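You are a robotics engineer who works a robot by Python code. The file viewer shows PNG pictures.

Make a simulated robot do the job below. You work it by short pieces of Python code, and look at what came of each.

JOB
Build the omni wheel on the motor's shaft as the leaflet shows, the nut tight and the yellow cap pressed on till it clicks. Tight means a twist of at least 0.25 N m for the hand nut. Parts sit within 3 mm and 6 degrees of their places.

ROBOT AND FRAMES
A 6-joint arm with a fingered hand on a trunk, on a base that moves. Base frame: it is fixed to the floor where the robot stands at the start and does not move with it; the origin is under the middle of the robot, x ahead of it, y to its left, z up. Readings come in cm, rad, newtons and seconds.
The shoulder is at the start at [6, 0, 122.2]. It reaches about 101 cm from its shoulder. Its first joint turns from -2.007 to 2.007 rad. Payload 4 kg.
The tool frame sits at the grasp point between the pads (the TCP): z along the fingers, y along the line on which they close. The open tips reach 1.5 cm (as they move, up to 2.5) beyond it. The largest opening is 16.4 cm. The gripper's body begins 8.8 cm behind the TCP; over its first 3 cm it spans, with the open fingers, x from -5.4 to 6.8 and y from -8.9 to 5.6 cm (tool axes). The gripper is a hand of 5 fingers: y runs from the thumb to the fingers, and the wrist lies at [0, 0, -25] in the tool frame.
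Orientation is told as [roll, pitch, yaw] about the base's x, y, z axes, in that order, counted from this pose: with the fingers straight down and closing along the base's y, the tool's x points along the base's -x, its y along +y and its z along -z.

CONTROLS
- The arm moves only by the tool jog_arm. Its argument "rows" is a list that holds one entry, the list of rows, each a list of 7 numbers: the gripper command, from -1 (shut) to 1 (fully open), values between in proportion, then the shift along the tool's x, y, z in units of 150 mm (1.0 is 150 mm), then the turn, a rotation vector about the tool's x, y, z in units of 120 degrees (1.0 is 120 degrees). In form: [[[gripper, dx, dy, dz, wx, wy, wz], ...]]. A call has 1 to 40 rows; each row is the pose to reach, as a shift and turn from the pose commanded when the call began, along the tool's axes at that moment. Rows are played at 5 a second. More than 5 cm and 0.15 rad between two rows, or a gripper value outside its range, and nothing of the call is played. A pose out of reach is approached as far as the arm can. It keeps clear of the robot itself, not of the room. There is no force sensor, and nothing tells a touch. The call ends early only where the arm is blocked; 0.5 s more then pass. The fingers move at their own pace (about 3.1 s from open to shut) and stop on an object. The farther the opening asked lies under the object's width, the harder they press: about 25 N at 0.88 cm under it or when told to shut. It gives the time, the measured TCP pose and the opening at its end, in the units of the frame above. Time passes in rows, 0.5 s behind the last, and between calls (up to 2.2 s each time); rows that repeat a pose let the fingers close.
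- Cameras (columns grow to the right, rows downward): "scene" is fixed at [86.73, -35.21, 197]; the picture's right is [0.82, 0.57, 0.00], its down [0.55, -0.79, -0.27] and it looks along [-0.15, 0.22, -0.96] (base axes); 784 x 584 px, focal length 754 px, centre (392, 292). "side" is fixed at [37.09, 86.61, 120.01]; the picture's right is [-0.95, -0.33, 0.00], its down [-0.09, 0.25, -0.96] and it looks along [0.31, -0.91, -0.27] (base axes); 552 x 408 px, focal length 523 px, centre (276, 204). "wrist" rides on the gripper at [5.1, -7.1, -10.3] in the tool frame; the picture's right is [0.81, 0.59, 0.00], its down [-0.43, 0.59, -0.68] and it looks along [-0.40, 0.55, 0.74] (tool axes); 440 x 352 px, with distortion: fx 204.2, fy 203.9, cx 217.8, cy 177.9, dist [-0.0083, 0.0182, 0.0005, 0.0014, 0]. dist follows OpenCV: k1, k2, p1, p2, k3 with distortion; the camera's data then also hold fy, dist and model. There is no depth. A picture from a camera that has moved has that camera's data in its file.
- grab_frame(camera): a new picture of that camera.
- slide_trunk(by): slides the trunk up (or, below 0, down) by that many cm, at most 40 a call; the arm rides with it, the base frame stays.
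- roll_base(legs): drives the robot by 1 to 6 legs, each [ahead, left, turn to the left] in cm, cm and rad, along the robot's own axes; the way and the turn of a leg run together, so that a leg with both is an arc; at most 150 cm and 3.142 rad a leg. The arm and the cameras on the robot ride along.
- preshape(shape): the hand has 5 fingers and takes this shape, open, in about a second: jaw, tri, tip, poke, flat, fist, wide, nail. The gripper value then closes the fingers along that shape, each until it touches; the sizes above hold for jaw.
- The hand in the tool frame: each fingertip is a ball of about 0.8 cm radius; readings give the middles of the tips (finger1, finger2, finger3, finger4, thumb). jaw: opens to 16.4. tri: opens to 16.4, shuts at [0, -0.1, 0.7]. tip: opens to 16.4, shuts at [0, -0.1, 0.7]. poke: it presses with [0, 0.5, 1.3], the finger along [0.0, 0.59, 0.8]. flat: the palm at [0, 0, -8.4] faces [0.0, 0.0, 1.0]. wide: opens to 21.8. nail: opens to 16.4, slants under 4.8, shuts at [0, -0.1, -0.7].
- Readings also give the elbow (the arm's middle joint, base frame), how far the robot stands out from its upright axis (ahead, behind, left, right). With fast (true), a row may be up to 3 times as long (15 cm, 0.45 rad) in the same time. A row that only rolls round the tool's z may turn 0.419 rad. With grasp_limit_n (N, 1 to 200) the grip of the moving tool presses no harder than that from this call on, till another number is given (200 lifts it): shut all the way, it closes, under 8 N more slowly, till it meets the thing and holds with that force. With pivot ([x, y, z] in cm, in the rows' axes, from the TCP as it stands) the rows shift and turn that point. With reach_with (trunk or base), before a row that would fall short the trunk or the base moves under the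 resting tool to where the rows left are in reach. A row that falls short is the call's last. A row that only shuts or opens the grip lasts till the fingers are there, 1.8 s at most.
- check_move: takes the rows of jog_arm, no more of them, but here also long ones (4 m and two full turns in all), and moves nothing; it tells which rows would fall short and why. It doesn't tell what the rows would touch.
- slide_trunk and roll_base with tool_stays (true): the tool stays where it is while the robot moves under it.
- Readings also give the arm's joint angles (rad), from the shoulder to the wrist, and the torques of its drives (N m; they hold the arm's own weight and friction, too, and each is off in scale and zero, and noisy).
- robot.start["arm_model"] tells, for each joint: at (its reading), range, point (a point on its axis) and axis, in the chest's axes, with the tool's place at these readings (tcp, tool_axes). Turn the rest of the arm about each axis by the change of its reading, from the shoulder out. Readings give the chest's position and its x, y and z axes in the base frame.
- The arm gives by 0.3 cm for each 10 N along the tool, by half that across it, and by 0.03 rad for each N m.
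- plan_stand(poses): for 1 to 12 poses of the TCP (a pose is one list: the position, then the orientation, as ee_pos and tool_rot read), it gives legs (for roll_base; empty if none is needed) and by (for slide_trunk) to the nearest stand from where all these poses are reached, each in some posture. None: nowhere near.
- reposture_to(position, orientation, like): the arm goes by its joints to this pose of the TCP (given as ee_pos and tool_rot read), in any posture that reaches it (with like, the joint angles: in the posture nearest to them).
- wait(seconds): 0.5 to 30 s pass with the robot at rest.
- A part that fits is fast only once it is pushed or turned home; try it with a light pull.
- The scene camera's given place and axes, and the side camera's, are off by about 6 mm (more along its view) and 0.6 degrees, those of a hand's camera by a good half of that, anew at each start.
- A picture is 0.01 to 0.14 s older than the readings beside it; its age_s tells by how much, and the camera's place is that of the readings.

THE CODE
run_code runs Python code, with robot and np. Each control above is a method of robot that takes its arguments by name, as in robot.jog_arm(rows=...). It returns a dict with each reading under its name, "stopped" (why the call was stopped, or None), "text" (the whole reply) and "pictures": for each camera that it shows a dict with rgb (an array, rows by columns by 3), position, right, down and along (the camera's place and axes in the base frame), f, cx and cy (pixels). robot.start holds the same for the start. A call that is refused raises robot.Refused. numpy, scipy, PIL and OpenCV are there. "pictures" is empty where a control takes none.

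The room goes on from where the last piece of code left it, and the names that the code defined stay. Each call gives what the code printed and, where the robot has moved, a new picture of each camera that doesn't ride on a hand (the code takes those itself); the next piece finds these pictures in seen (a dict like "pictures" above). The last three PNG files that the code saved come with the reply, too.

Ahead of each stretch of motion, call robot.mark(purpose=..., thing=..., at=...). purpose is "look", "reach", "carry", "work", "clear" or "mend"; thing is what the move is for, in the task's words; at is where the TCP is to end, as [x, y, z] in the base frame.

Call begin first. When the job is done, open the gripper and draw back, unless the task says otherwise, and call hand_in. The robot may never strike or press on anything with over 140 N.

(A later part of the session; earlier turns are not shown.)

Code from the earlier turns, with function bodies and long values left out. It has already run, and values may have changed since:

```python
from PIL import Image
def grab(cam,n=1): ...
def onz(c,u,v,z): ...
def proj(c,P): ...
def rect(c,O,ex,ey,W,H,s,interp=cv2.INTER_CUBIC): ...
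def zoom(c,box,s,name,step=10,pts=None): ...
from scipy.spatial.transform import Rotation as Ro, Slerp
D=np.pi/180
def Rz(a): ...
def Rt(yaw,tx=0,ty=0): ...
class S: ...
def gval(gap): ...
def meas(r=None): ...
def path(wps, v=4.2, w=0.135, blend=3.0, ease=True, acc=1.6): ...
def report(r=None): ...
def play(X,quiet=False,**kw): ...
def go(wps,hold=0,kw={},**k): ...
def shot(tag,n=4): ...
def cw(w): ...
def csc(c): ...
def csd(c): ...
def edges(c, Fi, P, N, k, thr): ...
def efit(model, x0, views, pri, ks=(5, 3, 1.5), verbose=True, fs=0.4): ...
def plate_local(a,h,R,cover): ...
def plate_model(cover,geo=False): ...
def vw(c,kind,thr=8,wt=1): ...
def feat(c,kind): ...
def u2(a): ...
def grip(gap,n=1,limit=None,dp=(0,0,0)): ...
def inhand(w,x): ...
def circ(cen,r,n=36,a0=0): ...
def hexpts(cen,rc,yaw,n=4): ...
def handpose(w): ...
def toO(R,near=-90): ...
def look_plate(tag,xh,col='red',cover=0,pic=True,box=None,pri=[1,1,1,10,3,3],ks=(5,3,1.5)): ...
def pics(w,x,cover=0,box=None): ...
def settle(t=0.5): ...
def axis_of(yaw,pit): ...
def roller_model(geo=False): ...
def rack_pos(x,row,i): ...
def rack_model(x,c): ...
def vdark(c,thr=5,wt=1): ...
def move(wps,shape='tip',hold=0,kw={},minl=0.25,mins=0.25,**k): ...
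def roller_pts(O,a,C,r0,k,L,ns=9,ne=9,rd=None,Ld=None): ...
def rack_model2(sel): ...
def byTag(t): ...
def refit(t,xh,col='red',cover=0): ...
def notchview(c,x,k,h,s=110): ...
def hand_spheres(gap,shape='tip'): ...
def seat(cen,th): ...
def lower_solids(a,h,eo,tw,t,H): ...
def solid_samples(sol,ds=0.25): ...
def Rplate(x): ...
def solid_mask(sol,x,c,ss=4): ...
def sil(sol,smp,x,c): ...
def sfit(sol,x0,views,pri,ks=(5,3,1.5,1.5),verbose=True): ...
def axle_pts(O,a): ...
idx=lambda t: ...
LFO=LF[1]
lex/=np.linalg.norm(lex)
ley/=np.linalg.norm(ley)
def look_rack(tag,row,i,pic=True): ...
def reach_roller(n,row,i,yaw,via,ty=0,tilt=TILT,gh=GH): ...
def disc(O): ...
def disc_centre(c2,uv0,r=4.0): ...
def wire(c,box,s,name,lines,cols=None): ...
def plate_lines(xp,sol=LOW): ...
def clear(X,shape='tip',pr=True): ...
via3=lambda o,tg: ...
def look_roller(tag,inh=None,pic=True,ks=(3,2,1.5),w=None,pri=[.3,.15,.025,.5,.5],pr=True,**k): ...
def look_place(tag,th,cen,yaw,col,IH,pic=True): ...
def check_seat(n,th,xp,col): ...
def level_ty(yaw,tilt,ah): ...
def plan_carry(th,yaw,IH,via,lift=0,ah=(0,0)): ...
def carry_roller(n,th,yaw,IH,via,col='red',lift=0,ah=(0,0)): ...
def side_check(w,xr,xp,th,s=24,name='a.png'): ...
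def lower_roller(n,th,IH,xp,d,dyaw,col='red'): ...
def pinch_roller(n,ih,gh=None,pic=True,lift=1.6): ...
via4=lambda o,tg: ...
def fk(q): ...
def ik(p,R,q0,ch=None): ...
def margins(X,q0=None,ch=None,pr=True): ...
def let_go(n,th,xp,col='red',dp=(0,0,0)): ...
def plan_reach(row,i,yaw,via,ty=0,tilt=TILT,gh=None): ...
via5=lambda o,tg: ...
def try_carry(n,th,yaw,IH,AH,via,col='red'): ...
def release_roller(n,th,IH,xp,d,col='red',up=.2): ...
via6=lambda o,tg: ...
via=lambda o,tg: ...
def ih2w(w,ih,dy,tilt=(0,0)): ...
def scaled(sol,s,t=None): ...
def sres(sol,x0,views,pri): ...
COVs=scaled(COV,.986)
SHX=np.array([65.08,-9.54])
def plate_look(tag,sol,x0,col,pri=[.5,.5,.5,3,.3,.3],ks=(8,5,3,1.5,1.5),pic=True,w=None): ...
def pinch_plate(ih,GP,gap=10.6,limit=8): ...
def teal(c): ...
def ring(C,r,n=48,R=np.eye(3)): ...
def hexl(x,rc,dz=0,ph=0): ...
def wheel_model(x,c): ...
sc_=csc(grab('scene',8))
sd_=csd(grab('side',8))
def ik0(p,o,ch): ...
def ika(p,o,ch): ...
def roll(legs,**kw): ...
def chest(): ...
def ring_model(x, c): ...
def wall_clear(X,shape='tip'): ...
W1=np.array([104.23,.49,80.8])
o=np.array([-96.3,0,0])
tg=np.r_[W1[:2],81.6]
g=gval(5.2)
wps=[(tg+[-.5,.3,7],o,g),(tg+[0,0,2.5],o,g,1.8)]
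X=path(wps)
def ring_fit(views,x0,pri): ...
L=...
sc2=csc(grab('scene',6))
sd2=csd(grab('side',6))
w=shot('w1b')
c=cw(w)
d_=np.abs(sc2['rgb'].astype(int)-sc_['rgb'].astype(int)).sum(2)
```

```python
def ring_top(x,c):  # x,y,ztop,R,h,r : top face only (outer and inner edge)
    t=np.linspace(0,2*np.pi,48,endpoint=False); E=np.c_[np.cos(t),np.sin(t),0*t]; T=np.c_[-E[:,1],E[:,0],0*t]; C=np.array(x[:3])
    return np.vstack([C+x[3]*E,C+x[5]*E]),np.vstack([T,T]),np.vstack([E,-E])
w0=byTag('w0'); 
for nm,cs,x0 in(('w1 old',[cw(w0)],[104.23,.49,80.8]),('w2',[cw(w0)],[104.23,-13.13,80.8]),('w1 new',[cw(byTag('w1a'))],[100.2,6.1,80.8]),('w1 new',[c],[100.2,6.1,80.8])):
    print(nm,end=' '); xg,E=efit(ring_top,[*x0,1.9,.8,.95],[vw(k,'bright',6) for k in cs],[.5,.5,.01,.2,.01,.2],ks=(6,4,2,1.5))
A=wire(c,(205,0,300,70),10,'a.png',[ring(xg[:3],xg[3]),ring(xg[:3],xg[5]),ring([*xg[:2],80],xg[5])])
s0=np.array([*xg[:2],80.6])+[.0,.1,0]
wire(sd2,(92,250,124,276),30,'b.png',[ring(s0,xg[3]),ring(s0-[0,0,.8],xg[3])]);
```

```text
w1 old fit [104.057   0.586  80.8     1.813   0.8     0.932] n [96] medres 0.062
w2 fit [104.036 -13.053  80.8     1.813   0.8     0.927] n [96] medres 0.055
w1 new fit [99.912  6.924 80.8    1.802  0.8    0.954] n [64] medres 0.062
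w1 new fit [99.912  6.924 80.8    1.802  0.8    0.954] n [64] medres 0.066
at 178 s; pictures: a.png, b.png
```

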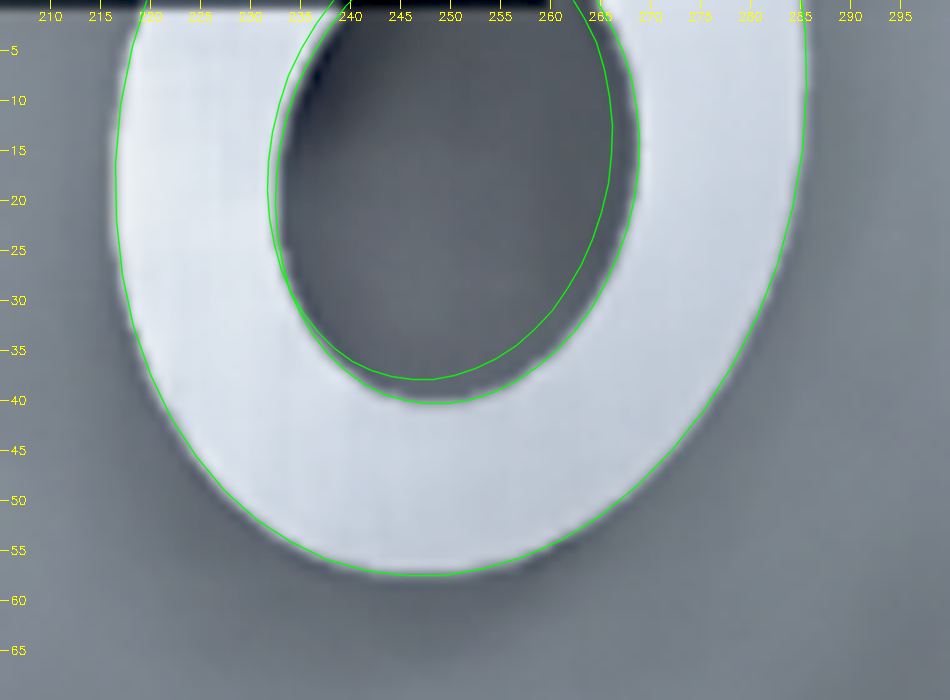

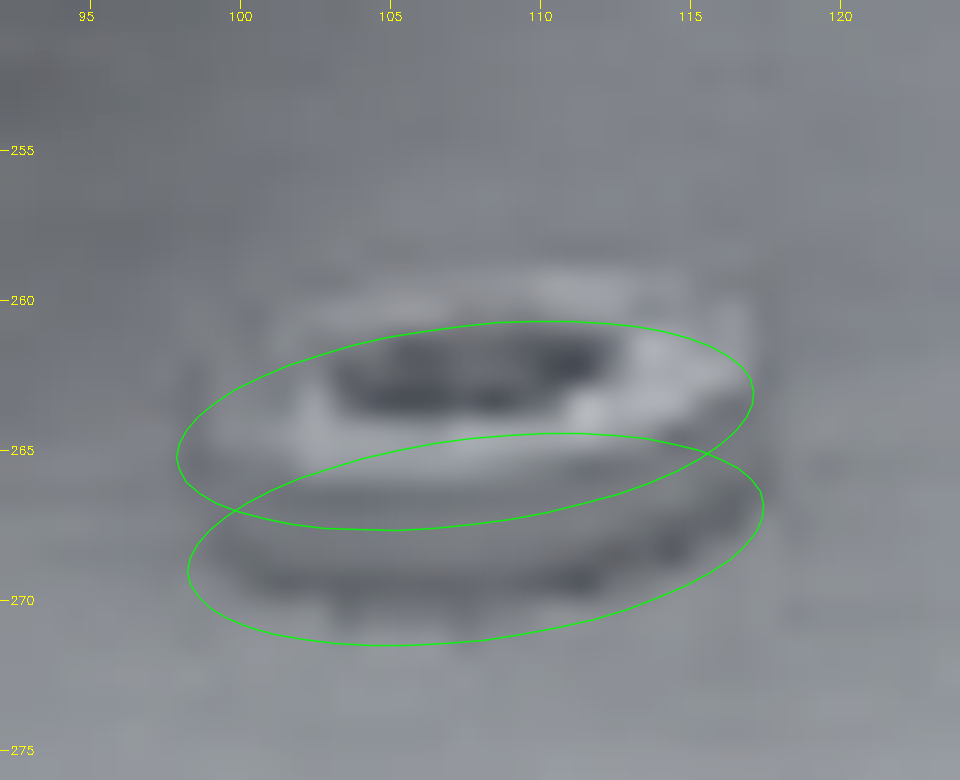

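```python
print({k:w[k] for k in('age_s',)},w['scene'].get('age_s'),w['side'].get('age_s'))
settle(.5); w=shot('w1c'); c=cw(w); sc2=csc(w['scene'])
xg,E=efit(ring_top,[99.9,6.9,80.8,1.8,.8,.95],[vw(c,'bright',6)],[.5,.5,.01,.2,.01,.2],ks=(10,6,4,2,1.5))
xs_,E=efit(ring_top,[100.1,6.4,80.6,1.8,.8,.95],[vw(sc2,'bright',6)],[.5,.5,.01,.02,.01,.02],ks=(3,3,2,1.5))
wire(c,(0,0,440,352),2.5,'a.png',[ring(xg[:3],xg[3]),ring([92.75,-.4,81.5],2)]); zoom(sc2,(580,290,660,370),10,'b.png',10,pts=proj(sc2,ring([*xg[:2],80.6],1.8)));
```

```text
{'age_s': 0.054} 0.089 0.106
t 178.3 pos [104.24   0.41  83.84] err [ 0.01 -0.08 -0.26] roterr(deg) [0.132 0.159 0.33 ] gap 5.34 stopped None
[[11.32, -3.79, -0.99], [2.08, 2.83, 0.7], [-1.99, 2.82, 0.71], [-11.16, -3.59, -0.86], [-0.03, -3.45, 0.67]]
fit [99.02   8.246 80.8    1.792  0.8    0.939] n [20] medres 0.057
fit [99.966  6.566 80.6    1.797  0.8    0.943] n [22] medres 0.275
at 178 s; pictures: scene, side, a.png, b.png
```

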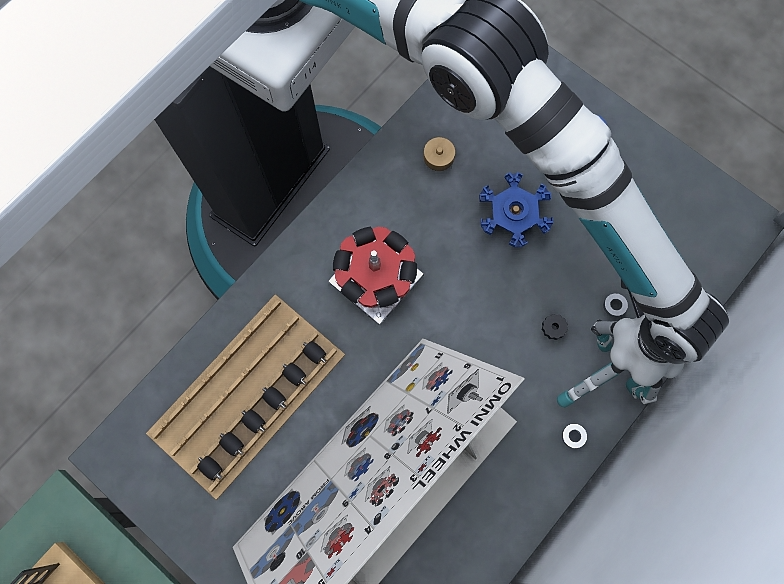

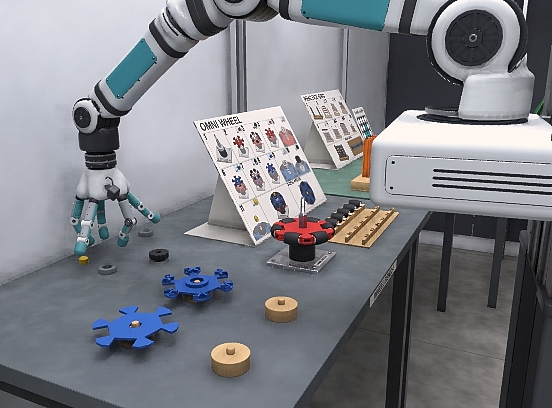

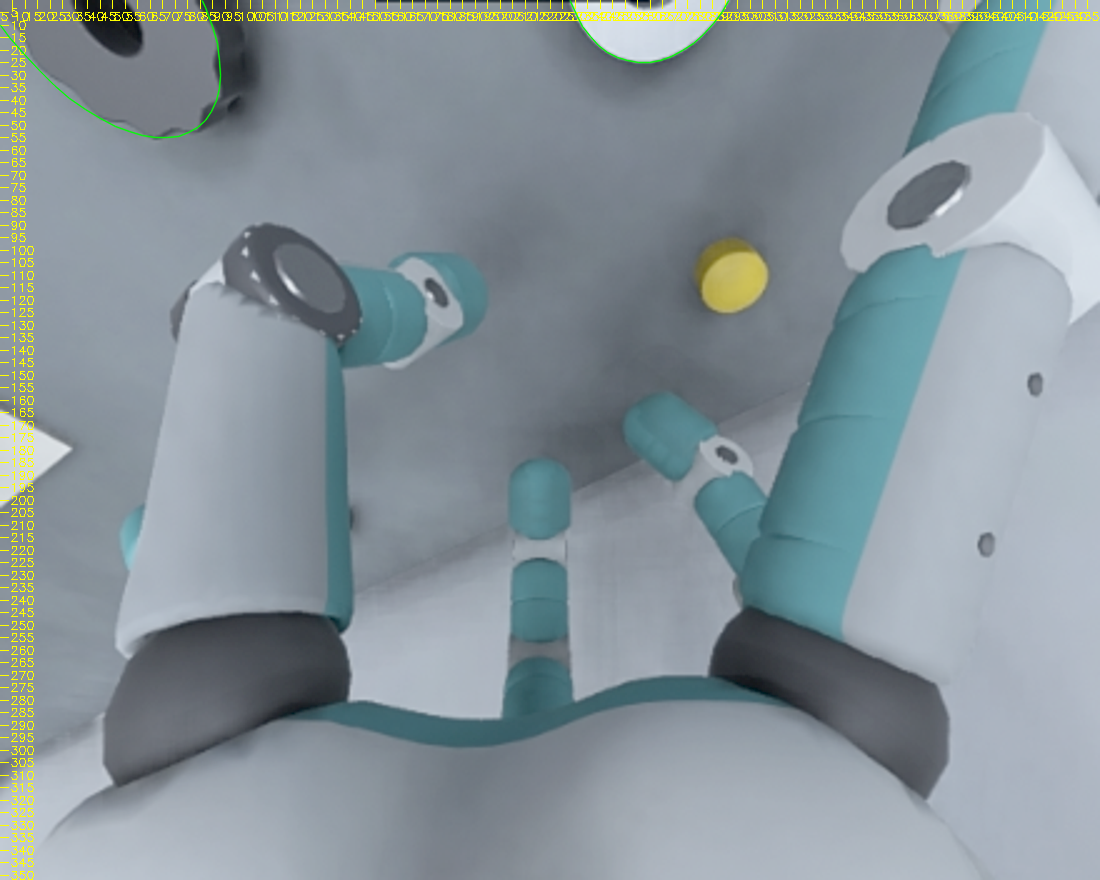

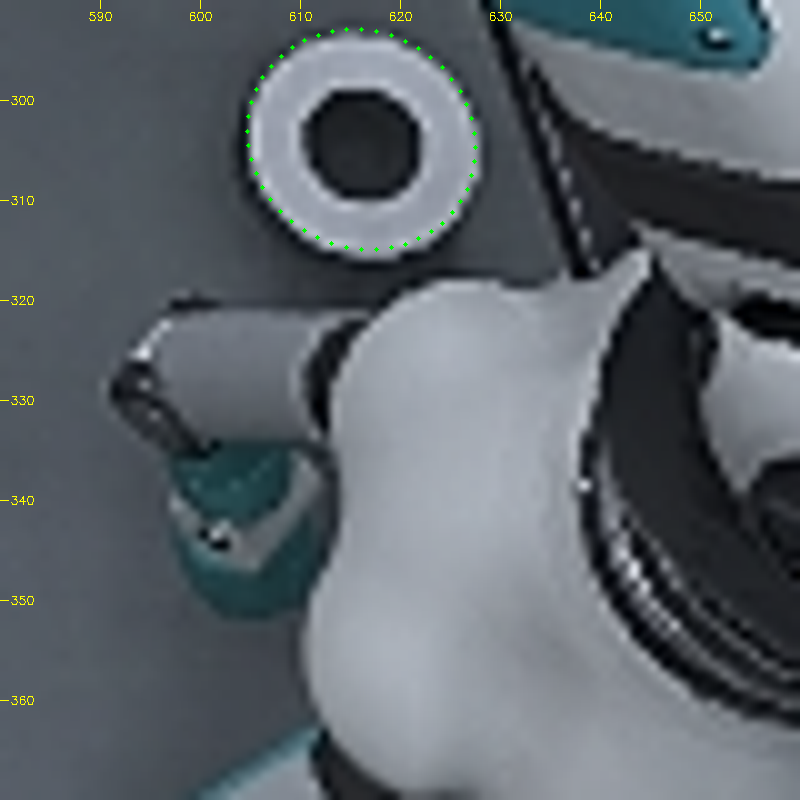

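```python
W1=np.array([99.02,8.25,80.8]); o=np.array([-78.,0,0]); tg=np.r_[W1[:2],81.6]; g=gval(5.2)
robot.mark(purpose='reach',thing='first metal ring',at=list(map(float,tg)))
wps=[((S.p+tg)/2+[0,0,2.2],(S.o+o)/2,g),(tg+[0,0,2.2],o,g,2.5)]
move(wps); w=shot('w1d'); c=cw(w)
def ring_look(w,x0,pri=[.5,.5,.01,.2,.01,.2],ks=(8,5,3,1.5),pic=True):
    c=cw(w); x,E=efit(ring_top,x0,[vw(c,'bright',6)],pri,ks=ks); p,R=handpose(w); ih=R.T@(x[:3]-p); print('ring in hand',ih,'tips',w['tips'][[1,2,4]].tolist(),'gap',S.r['finger_gap'])
    if pic:
        wire(c,(150,80,310,220),7,'a.png',[ring(x[:3],x[3]),ring(x[:3],x[5]),ring(x[:3]-[0,0,.8],x[3])]); c2=csd(w['side']); u,v=proj(c2,x[None,:3])[0].astype(int); zoom(c2,(u-45,v-40,u+45,v+25),11,'b.png')
    return x,ih
x,ih=ring_look(w,[*W1,1.8,.8,.95],[.5,.5,.3,.005,.01,.02])
```

```text
rows 5 clear: leaflet 14.3 shaft 30.2 table 2.0 wheel 24.5 (row 4; inner rows 9.0)
t 179.7 pos [99.02  8.29 83.89] err [0.   0.04 0.09] roterr(deg) [-0.016  0.348  0.135] gap 5.34 stopped None
fit [98.979  8.254 80.82   1.8    0.8    0.95 ] n [96] medres 0.064
ring in hand [-0.005 -0.105  3.036] tips [[2.08, 2.83, 0.7], [-1.99, 2.82, 0.71], [-0.03, -3.45, 0.67]] gap 5.34
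at 180 s; pictures: scene, side, a.png, b.png
```

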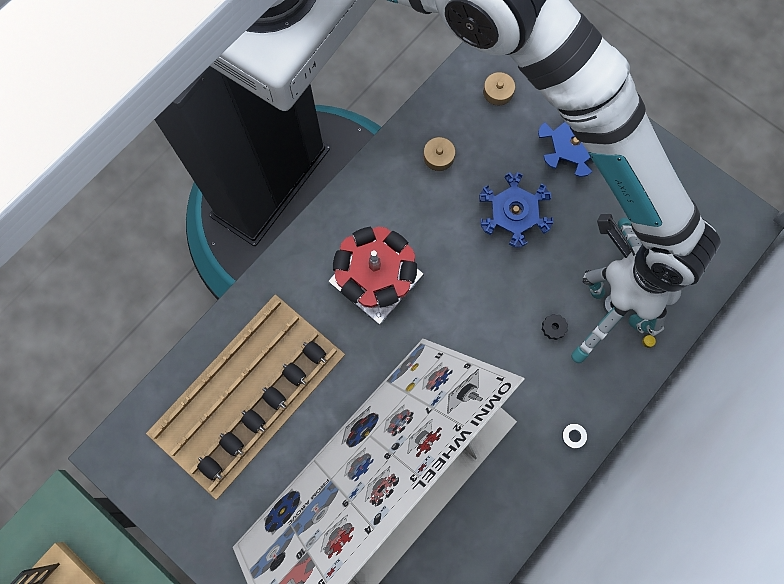

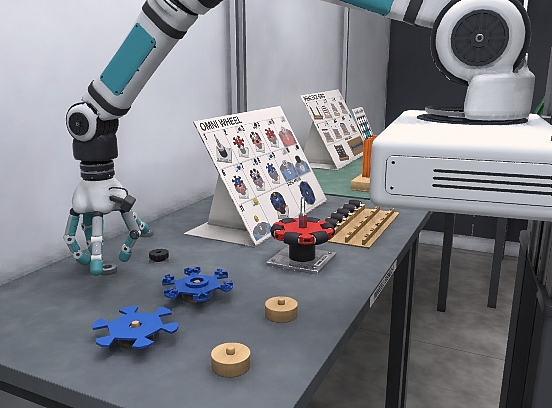

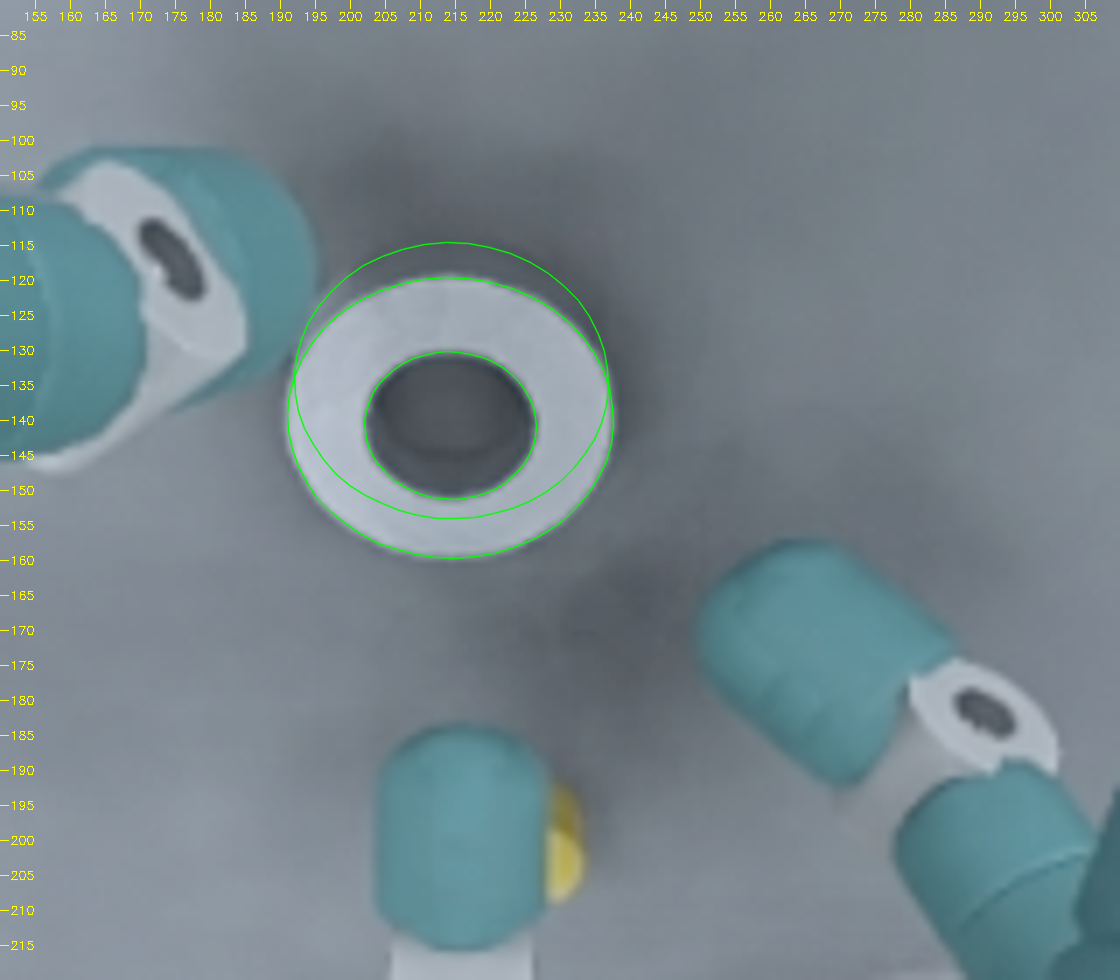

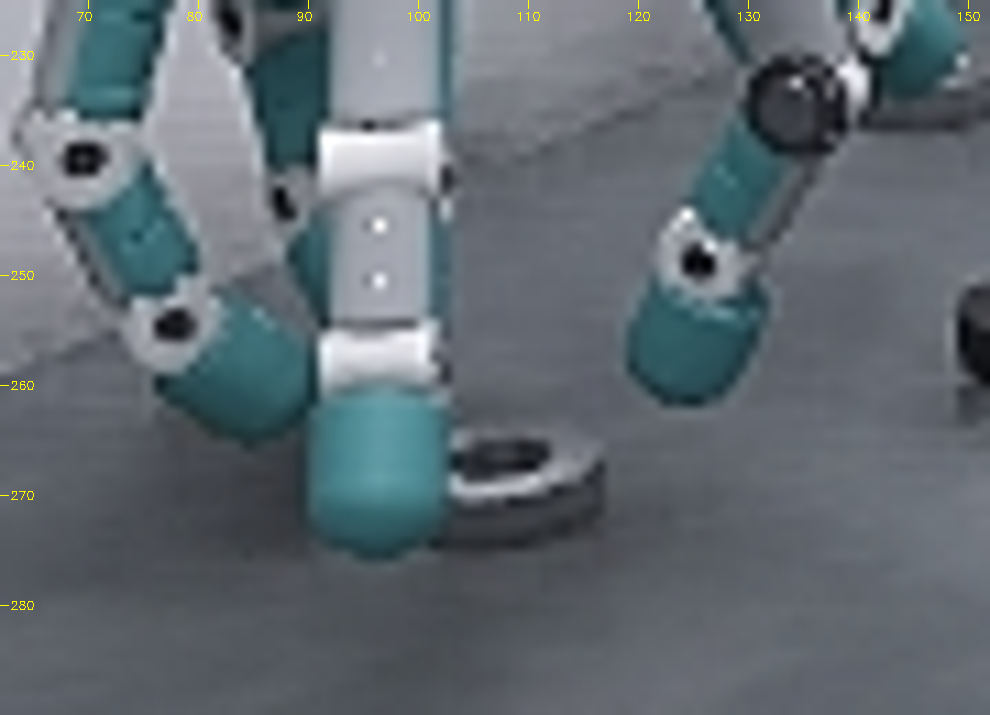

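```python
def pinch_flat(ih,gh,gap,limit=7,lift=1.5,g0=None):
    R=Rt(*S.o); d=ih-np.array(gh); assert np.abs(d[:2]).max()<.7 and 1.2<d[2]<3.6
    g0=S.g if g0 is None else gval(g0)
    X=path([(S.p+R@(d*[1,1,.5]),S.o,S.g,1.0),(S.p+R@d,S.o,g0,.6)],blend=.4)
    X=np.vstack([X,X[-1]]+[np.r_[X[-1,:6],gval(gap)]]*3)
    play(X,grasp_limit_n=limit); print(S.r['fingertips'],S.r['joint torques'])
    if lift: play(np.array([np.r_[S.p+[0,0,z],S.o,S.g] for z in(.2,.7,lift)])); print(S.r['fingertips'])
pinch_flat(ih,[0,-.12,.83],2.4)
w=shot('w1e'); p,R=handpose(w); x,ih=ring_look(w,[*(p+R@np.array([0,-.15,.85])),1.8,.8,.95],[.5,.5,.5,.005,.01,.02])
```

```text
t 182.2 pos [99.06  8.36 81.57] err [ 0.024  0.112 -0.024] roterr(deg) [0.02  0.18  0.021] gap 3.42 stopped None
[[10.09, -3.29, 0.0], [1.39, 1.94, 0.59], [-1.42, 2.08, 0.59], [-10.03, -3.36, -0.02], [-0.04, -2.3, 0.66]] [-0.92, -26.16, 1.95, -7.52, 0.06, 0.03, -0.08]
t 183.3 pos [99.03  8.27 82.93] err [-0.006  0.022 -0.164] roterr(deg) [0.02  0.18  0.021] gap 3.42 stopped None
[[9.42, -3.03, 0.34], [1.39, 1.94, 0.59], [-1.42, 2.08, 0.59], [-9.87, -3.24, 0.0], [-0.04, -2.3, 0.66]]
fit [99.152  8.263 82.225  1.8    0.8    0.952] n [86] medres 0.083
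ring in hand [-0.036  0.075  0.768] tips [[1.39, 1.94, 0.59], [-1.42, 2.08, 0.59], [-0.04, -2.3, 0.66]] gap 3.42
at 183 s; pictures: scene, side, a.png, b.png
```

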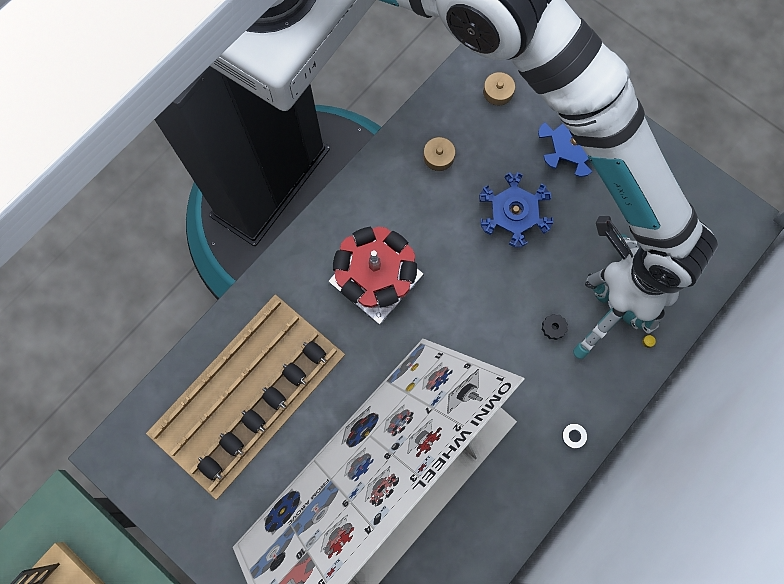

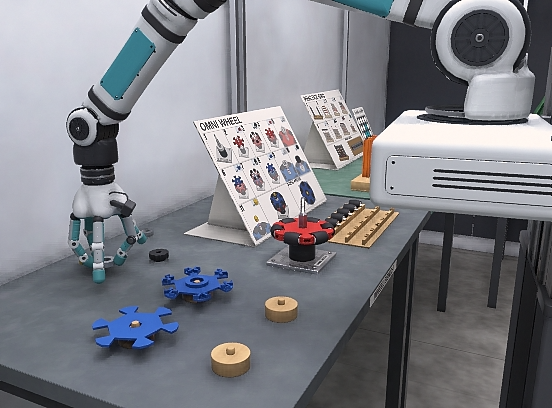

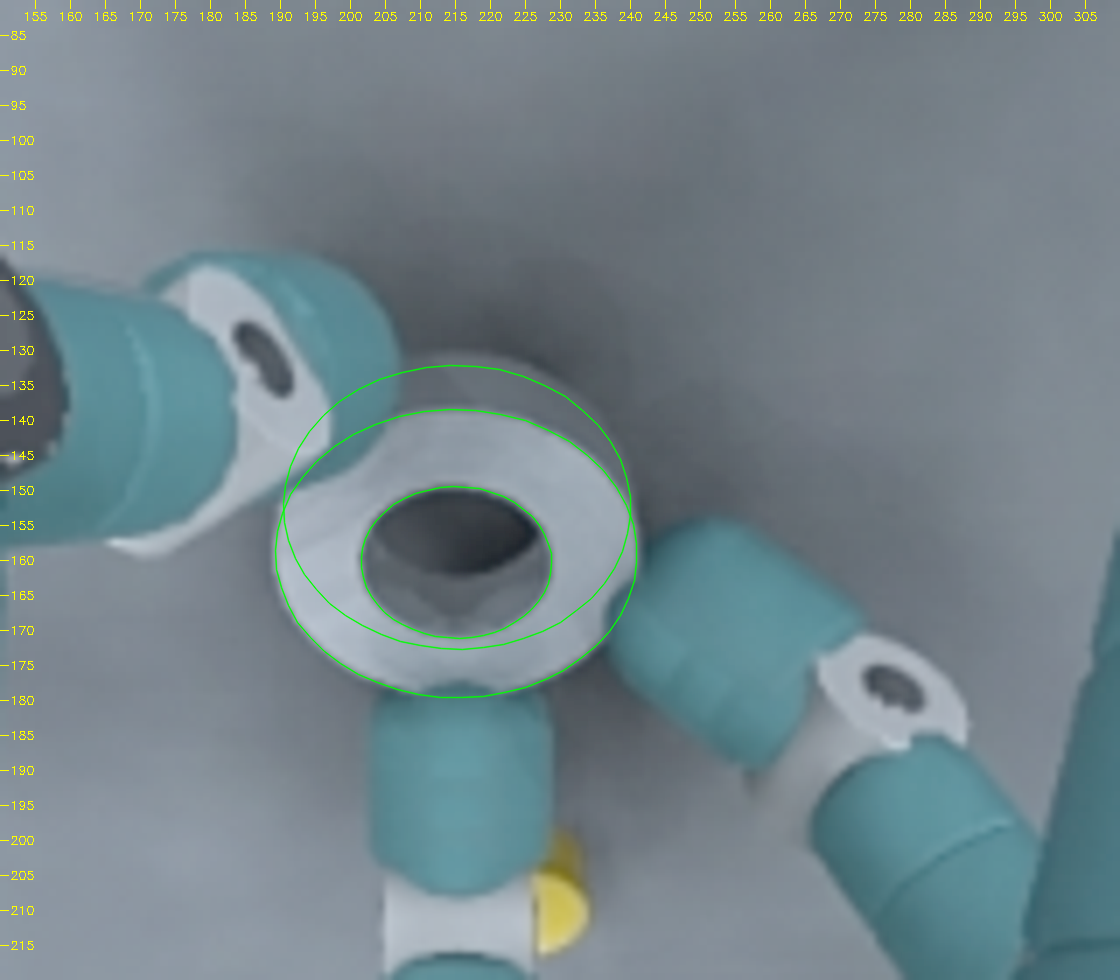

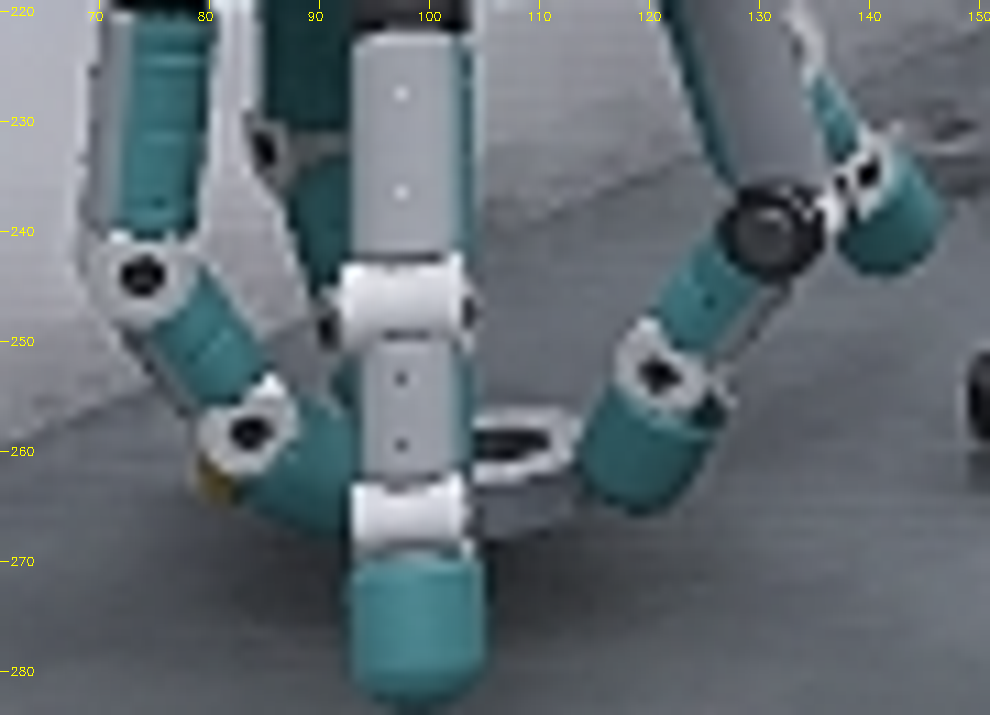

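```python
c0=cw(byTag('w0')); out=[]
for C in([104.057,.586,80.8],[104.036,-13.053,80.8]):
    u,v=proj(c0,np.array([C]))[0].astype(int); out.append(wire(c0,(u-18,v-18,u+18,v+18),15,'a.png',[ring(C,1.81),ring(np.array(C)-[0,0,1.],1.81)]))
o2=[]
for C in([104.23,.49,80.6],[104.23,-13.13,80.6]):
    u,v=proj(sd_,np.array([C]))[0].astype(int); o2.append(wire(sd_,(u-12,v-8,u+12,v+10),22.5,'a.png',[ring(np.array(C)+[0,0,.15],1.8),ring(np.array(C)-[0,0,.85],1.8)]))
Image.fromarray(np.vstack([np.hstack(out),np.hstack(o2)])).save('a.png')
Image.fromarray(rect(sc_,LFO+30.2*ley,lex,-ley,42.1,30.2,30)).save('b.png')
Image.fromarray(rect(cw(byTag('start')),LFO+30.2*ley,lex,-ley,42.1,30.2,30)).save('c.png')
```

```text
at 183 s; pictures: a.png, b.png, c.png
```

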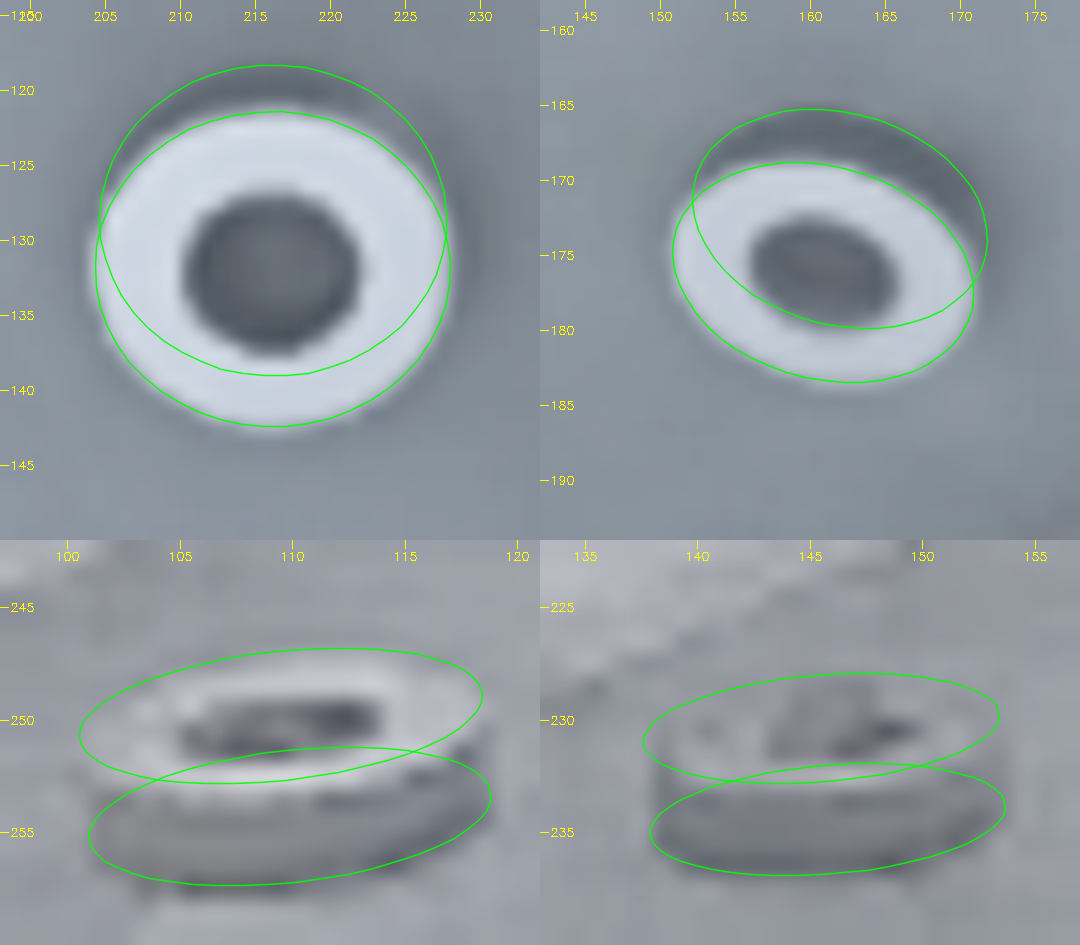

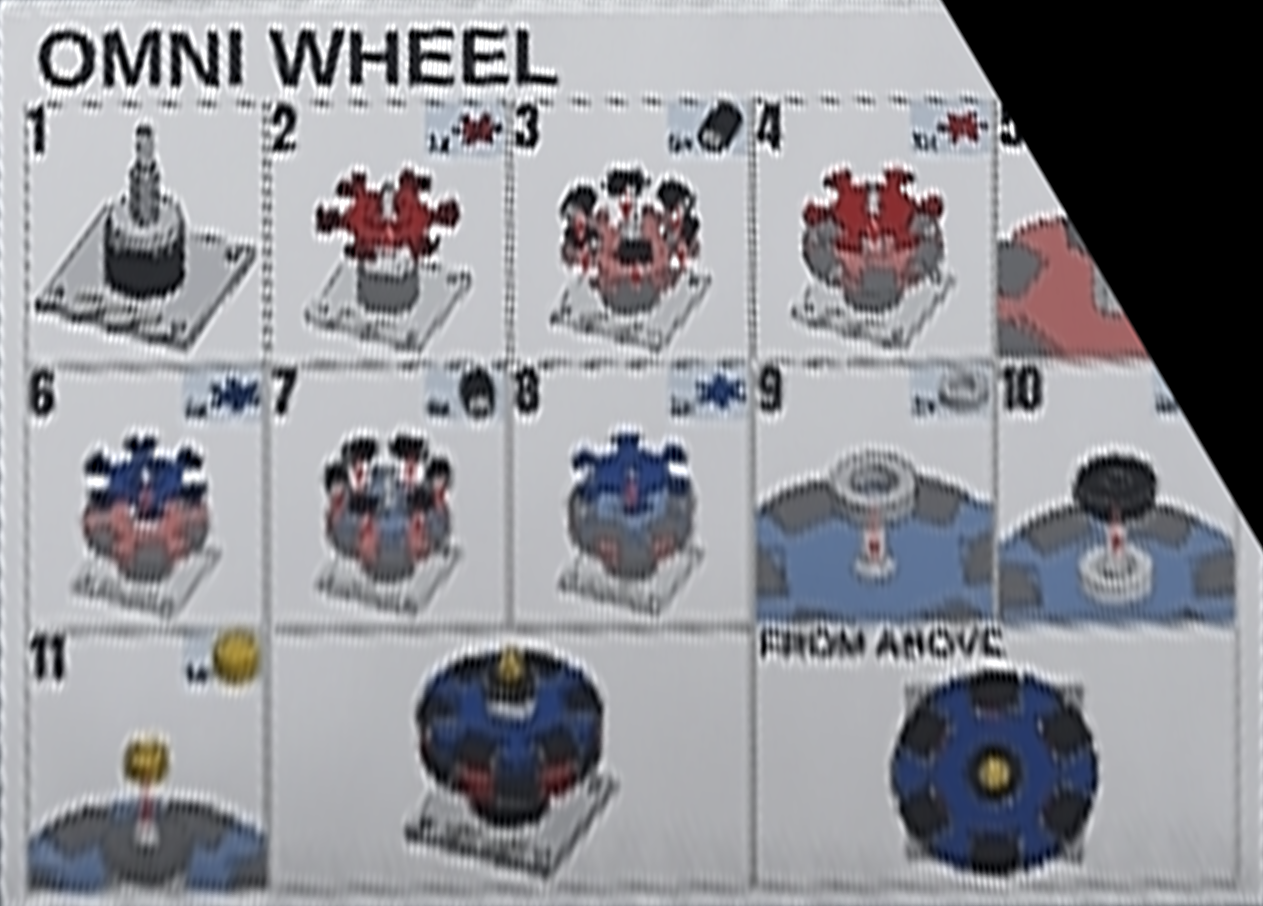

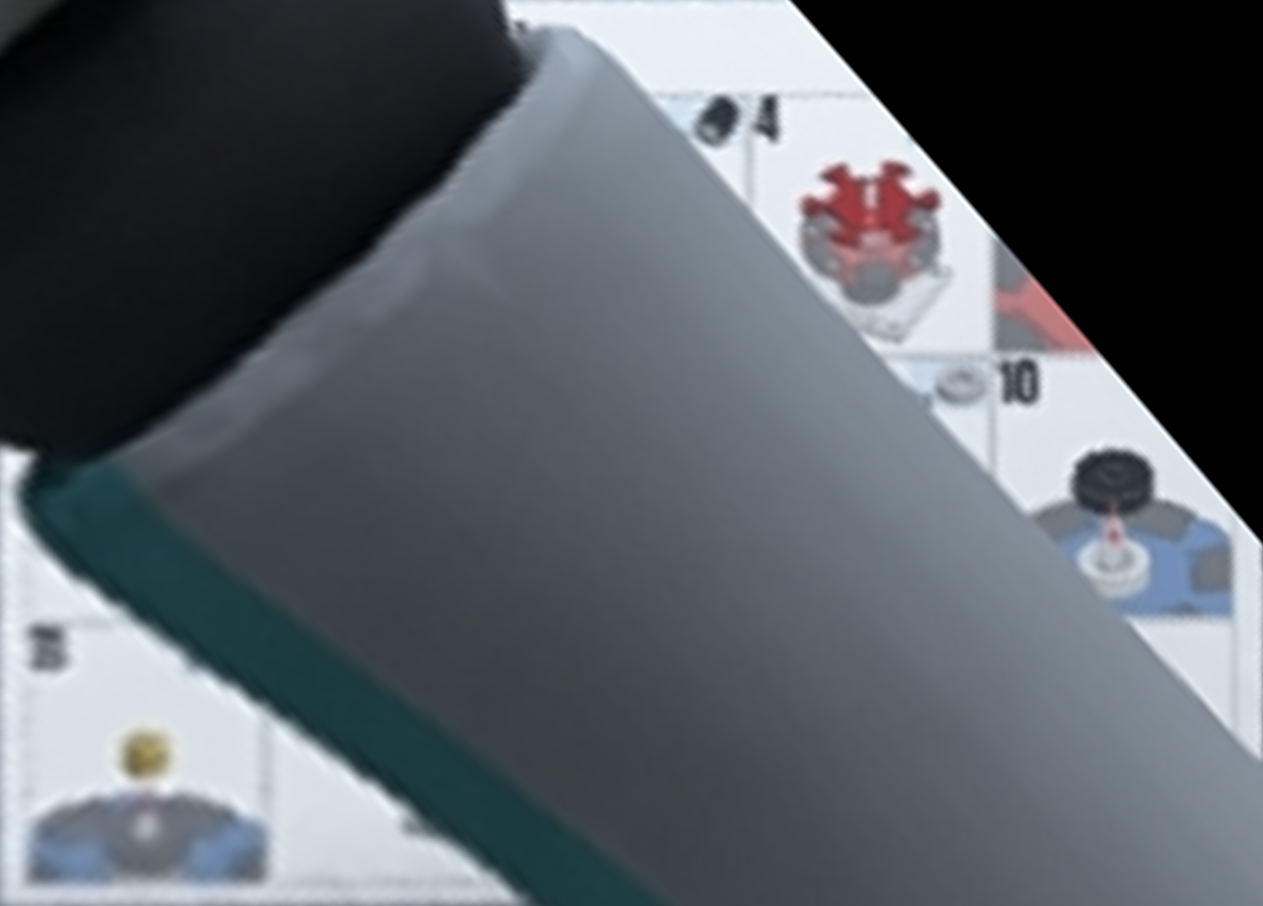

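```python
IHR=ih.copy(); o=np.array([-70.,0,0]); tg=np.r_[SHX,94.85]-Rt(*o)@IHR; g=S.g
wps=[(S.p+[-.5,0,6],S.o,g,2.5),(np.array([78,3,96.5]),(-73,0,0),g),(tg+[0,0,1.3],o,g),(tg,o,g,.8)]
X=path(wps,v=3.8,acc=1.1,blend=3); margins(X); print(X[-5:,:3]-tg)
robot.mark(purpose='carry',thing='first metal ring',at=[*map(float,tg[:2]),88.8])
move(wps,'hold',v=3.8,acc=1.1,blend=3)
w=shot('w1f'); p,R=handpose(w); x,ih=ring_look(w,[*(p+R@IHR),1.8,.8,.95],[.2,.2,.2,.005,.01,.02],ks=(3,2,1.5),pic=False); c=cw(w)
xw,pp=sfit(COVs,[*SHX,87.,-5.7,0,0],[vw(c,'red')],[.5,.5,.3,2,.1,.1],ks=(5,3,2,1.5))
xw2,E=efit(wheel_model,[*SHX,86.1,-5.7],[vdark(c)],[.3,.3,.05,1],ks=(3,2,1.5))
wire(c,(150,40,290,190),7,'a.png',[ring(x[:3],1.8),ring(x[:3],.95),ring([*x[:2],93.25],.45),hexl(np.r_[x[:2],89.6,-6.1,0,0],.87),hexl(np.r_[x[:2],87,-6.1,0,0],.93)]); zoom(csd(w['side']),(270,165,340,245),12,'b.png');
```

```text
joint margins [1.4  0.55 9.   0.14 2.86 0.63 2.1 ] max step [0.09 0.1  0.   0.14 0.   0.05 0.1 ] ik err 0.00 end [ 0.55  0.26  0.    2.42  0.    0.46 -0.9 ]
[[4.814 4.64  1.145]
 [2.405 2.318 1.223]
 [0.743 0.716 1.176]
 [0.    0.    0.672]
 [0.    0.    0.   ]]
rows 16 clear: leaflet 6.6 shaft 1.5 table 2.4 wheel 6.2 (row 15; inner rows 7.3)
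t 187.0 pos [65.01 -9.67 95.65] err [ 0.013 -0.138  0.032] roterr(deg) [-0.167  0.122  0.271] gap 3.44 stopped None
fit [65.145 -9.613 94.928  1.8    0.8    0.954] n [83] medres 0.076
ring in hand [-0.037  0.062  0.752] tips [[1.39, 1.94, 0.59], [-1.42, 1.89, 0.61], [-0.04, -2.3, 0.66]] gap 3.44
sfit [65.111 -9.552 87.231 -5.543 -0.01   0.047] bias -0.21 n [190] medres 0.214 sig [0.01  0.006 0.031 0.077]
fit [65.129 -9.547 86.065 -5.176] n [163] medres 0.326
at 187 s; pictures: scene, side, a.png, b.png
```

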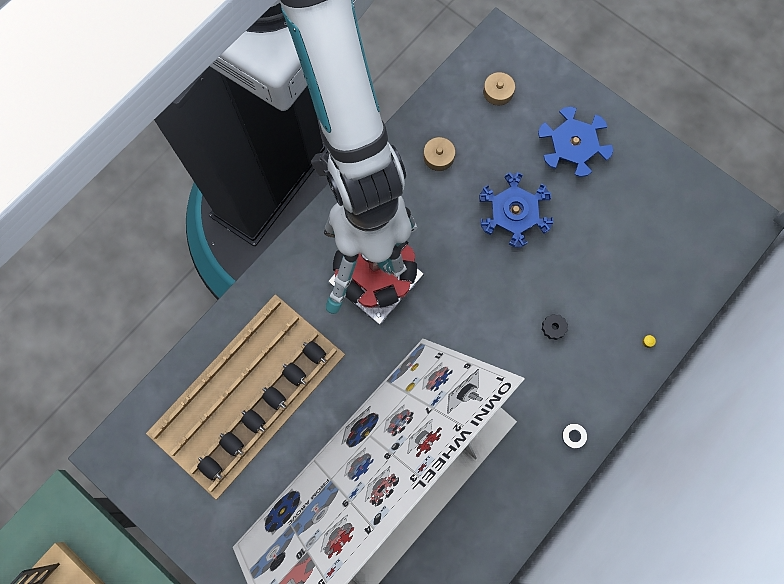

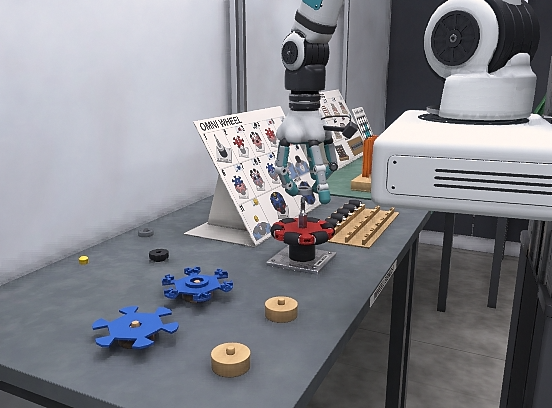

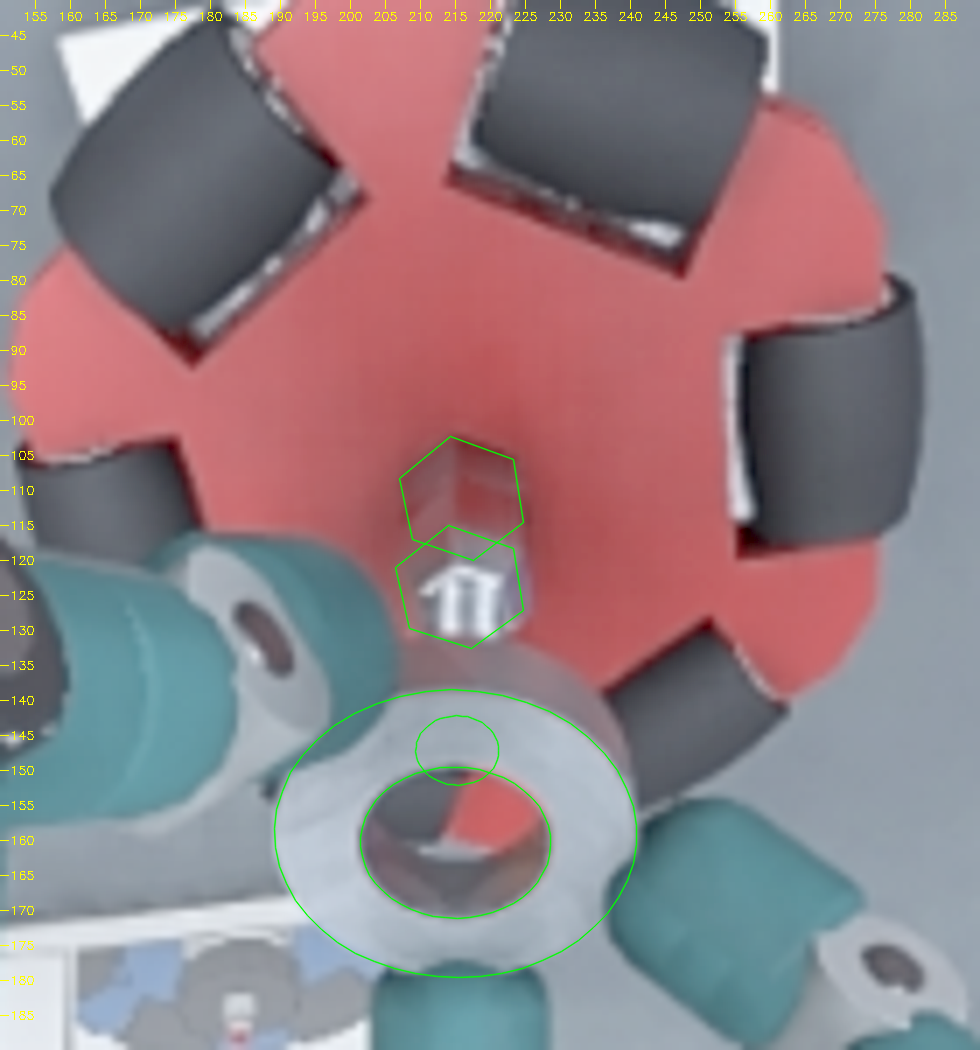

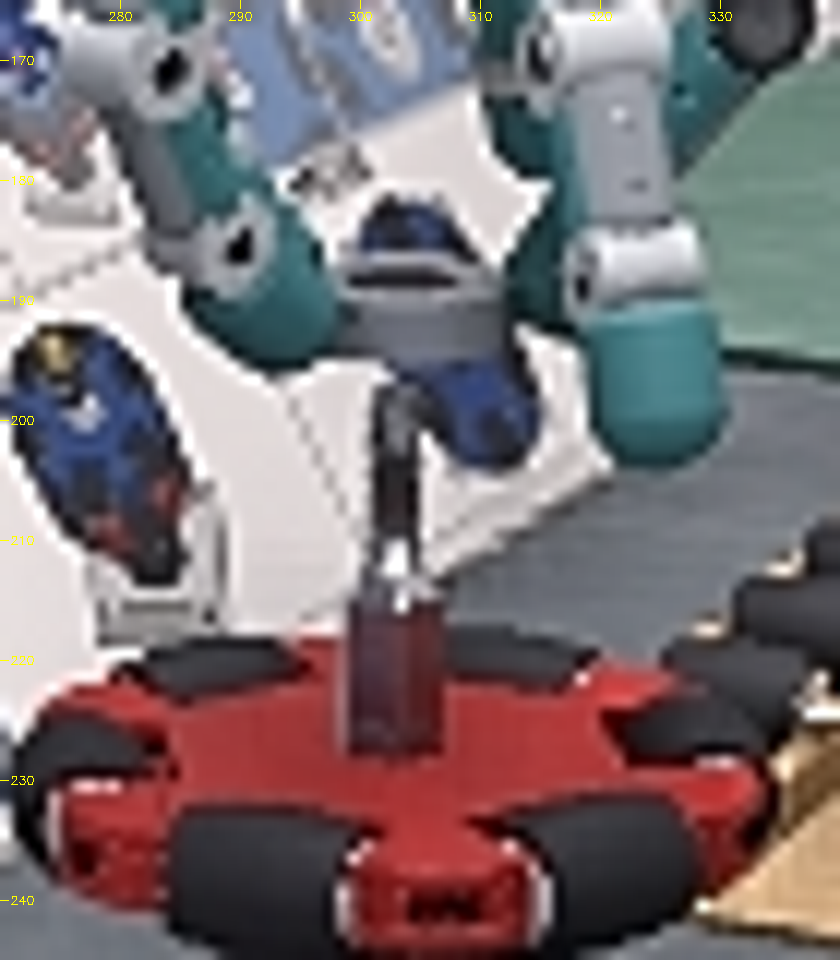

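```python
p0=S.p+[.04,.06,0]; o=S.o.copy()
wps=[(np.r_[p0[:2],95.2],o,S.g,.6),(np.r_[p0[:2],92.0],o,S.g,1.3),(np.r_[p0[:2],91.0],o,S.g,.45),(np.r_[p0[:2],88.9],o,S.g,.8)]
go(wps,blend=.3); print(S.r['joint torques'])
w=shot('w1g'); p,R=handpose(w); x,ih=ring_look(w,[*(p+R@IHR),1.8,.8,.95],[.2,.2,.2,.005,.01,.02],ks=(4,3,2,1.5))
```

```text
t 189.1 pos [65.03 -9.57 88.88] err [-0.007 -0.098 -0.02 ] roterr(deg) [-0.059  0.161  0.271] gap 3.43 stopped None
[-0.13, -14.42, 1.75, -4.18, 0.03, -0.29, -0.1]
fit [65.166 -9.541 88.186  1.8    0.8    0.951] n [66] medres 0.18
ring in hand [0.015 0.029 0.713] tips [[1.53, 1.96, 0.59], [-1.29, 1.88, 0.62], [-0.04, -2.3, 0.66]] gap 3.43
at 189 s; pictures: scene, side, a.png, b.png
```

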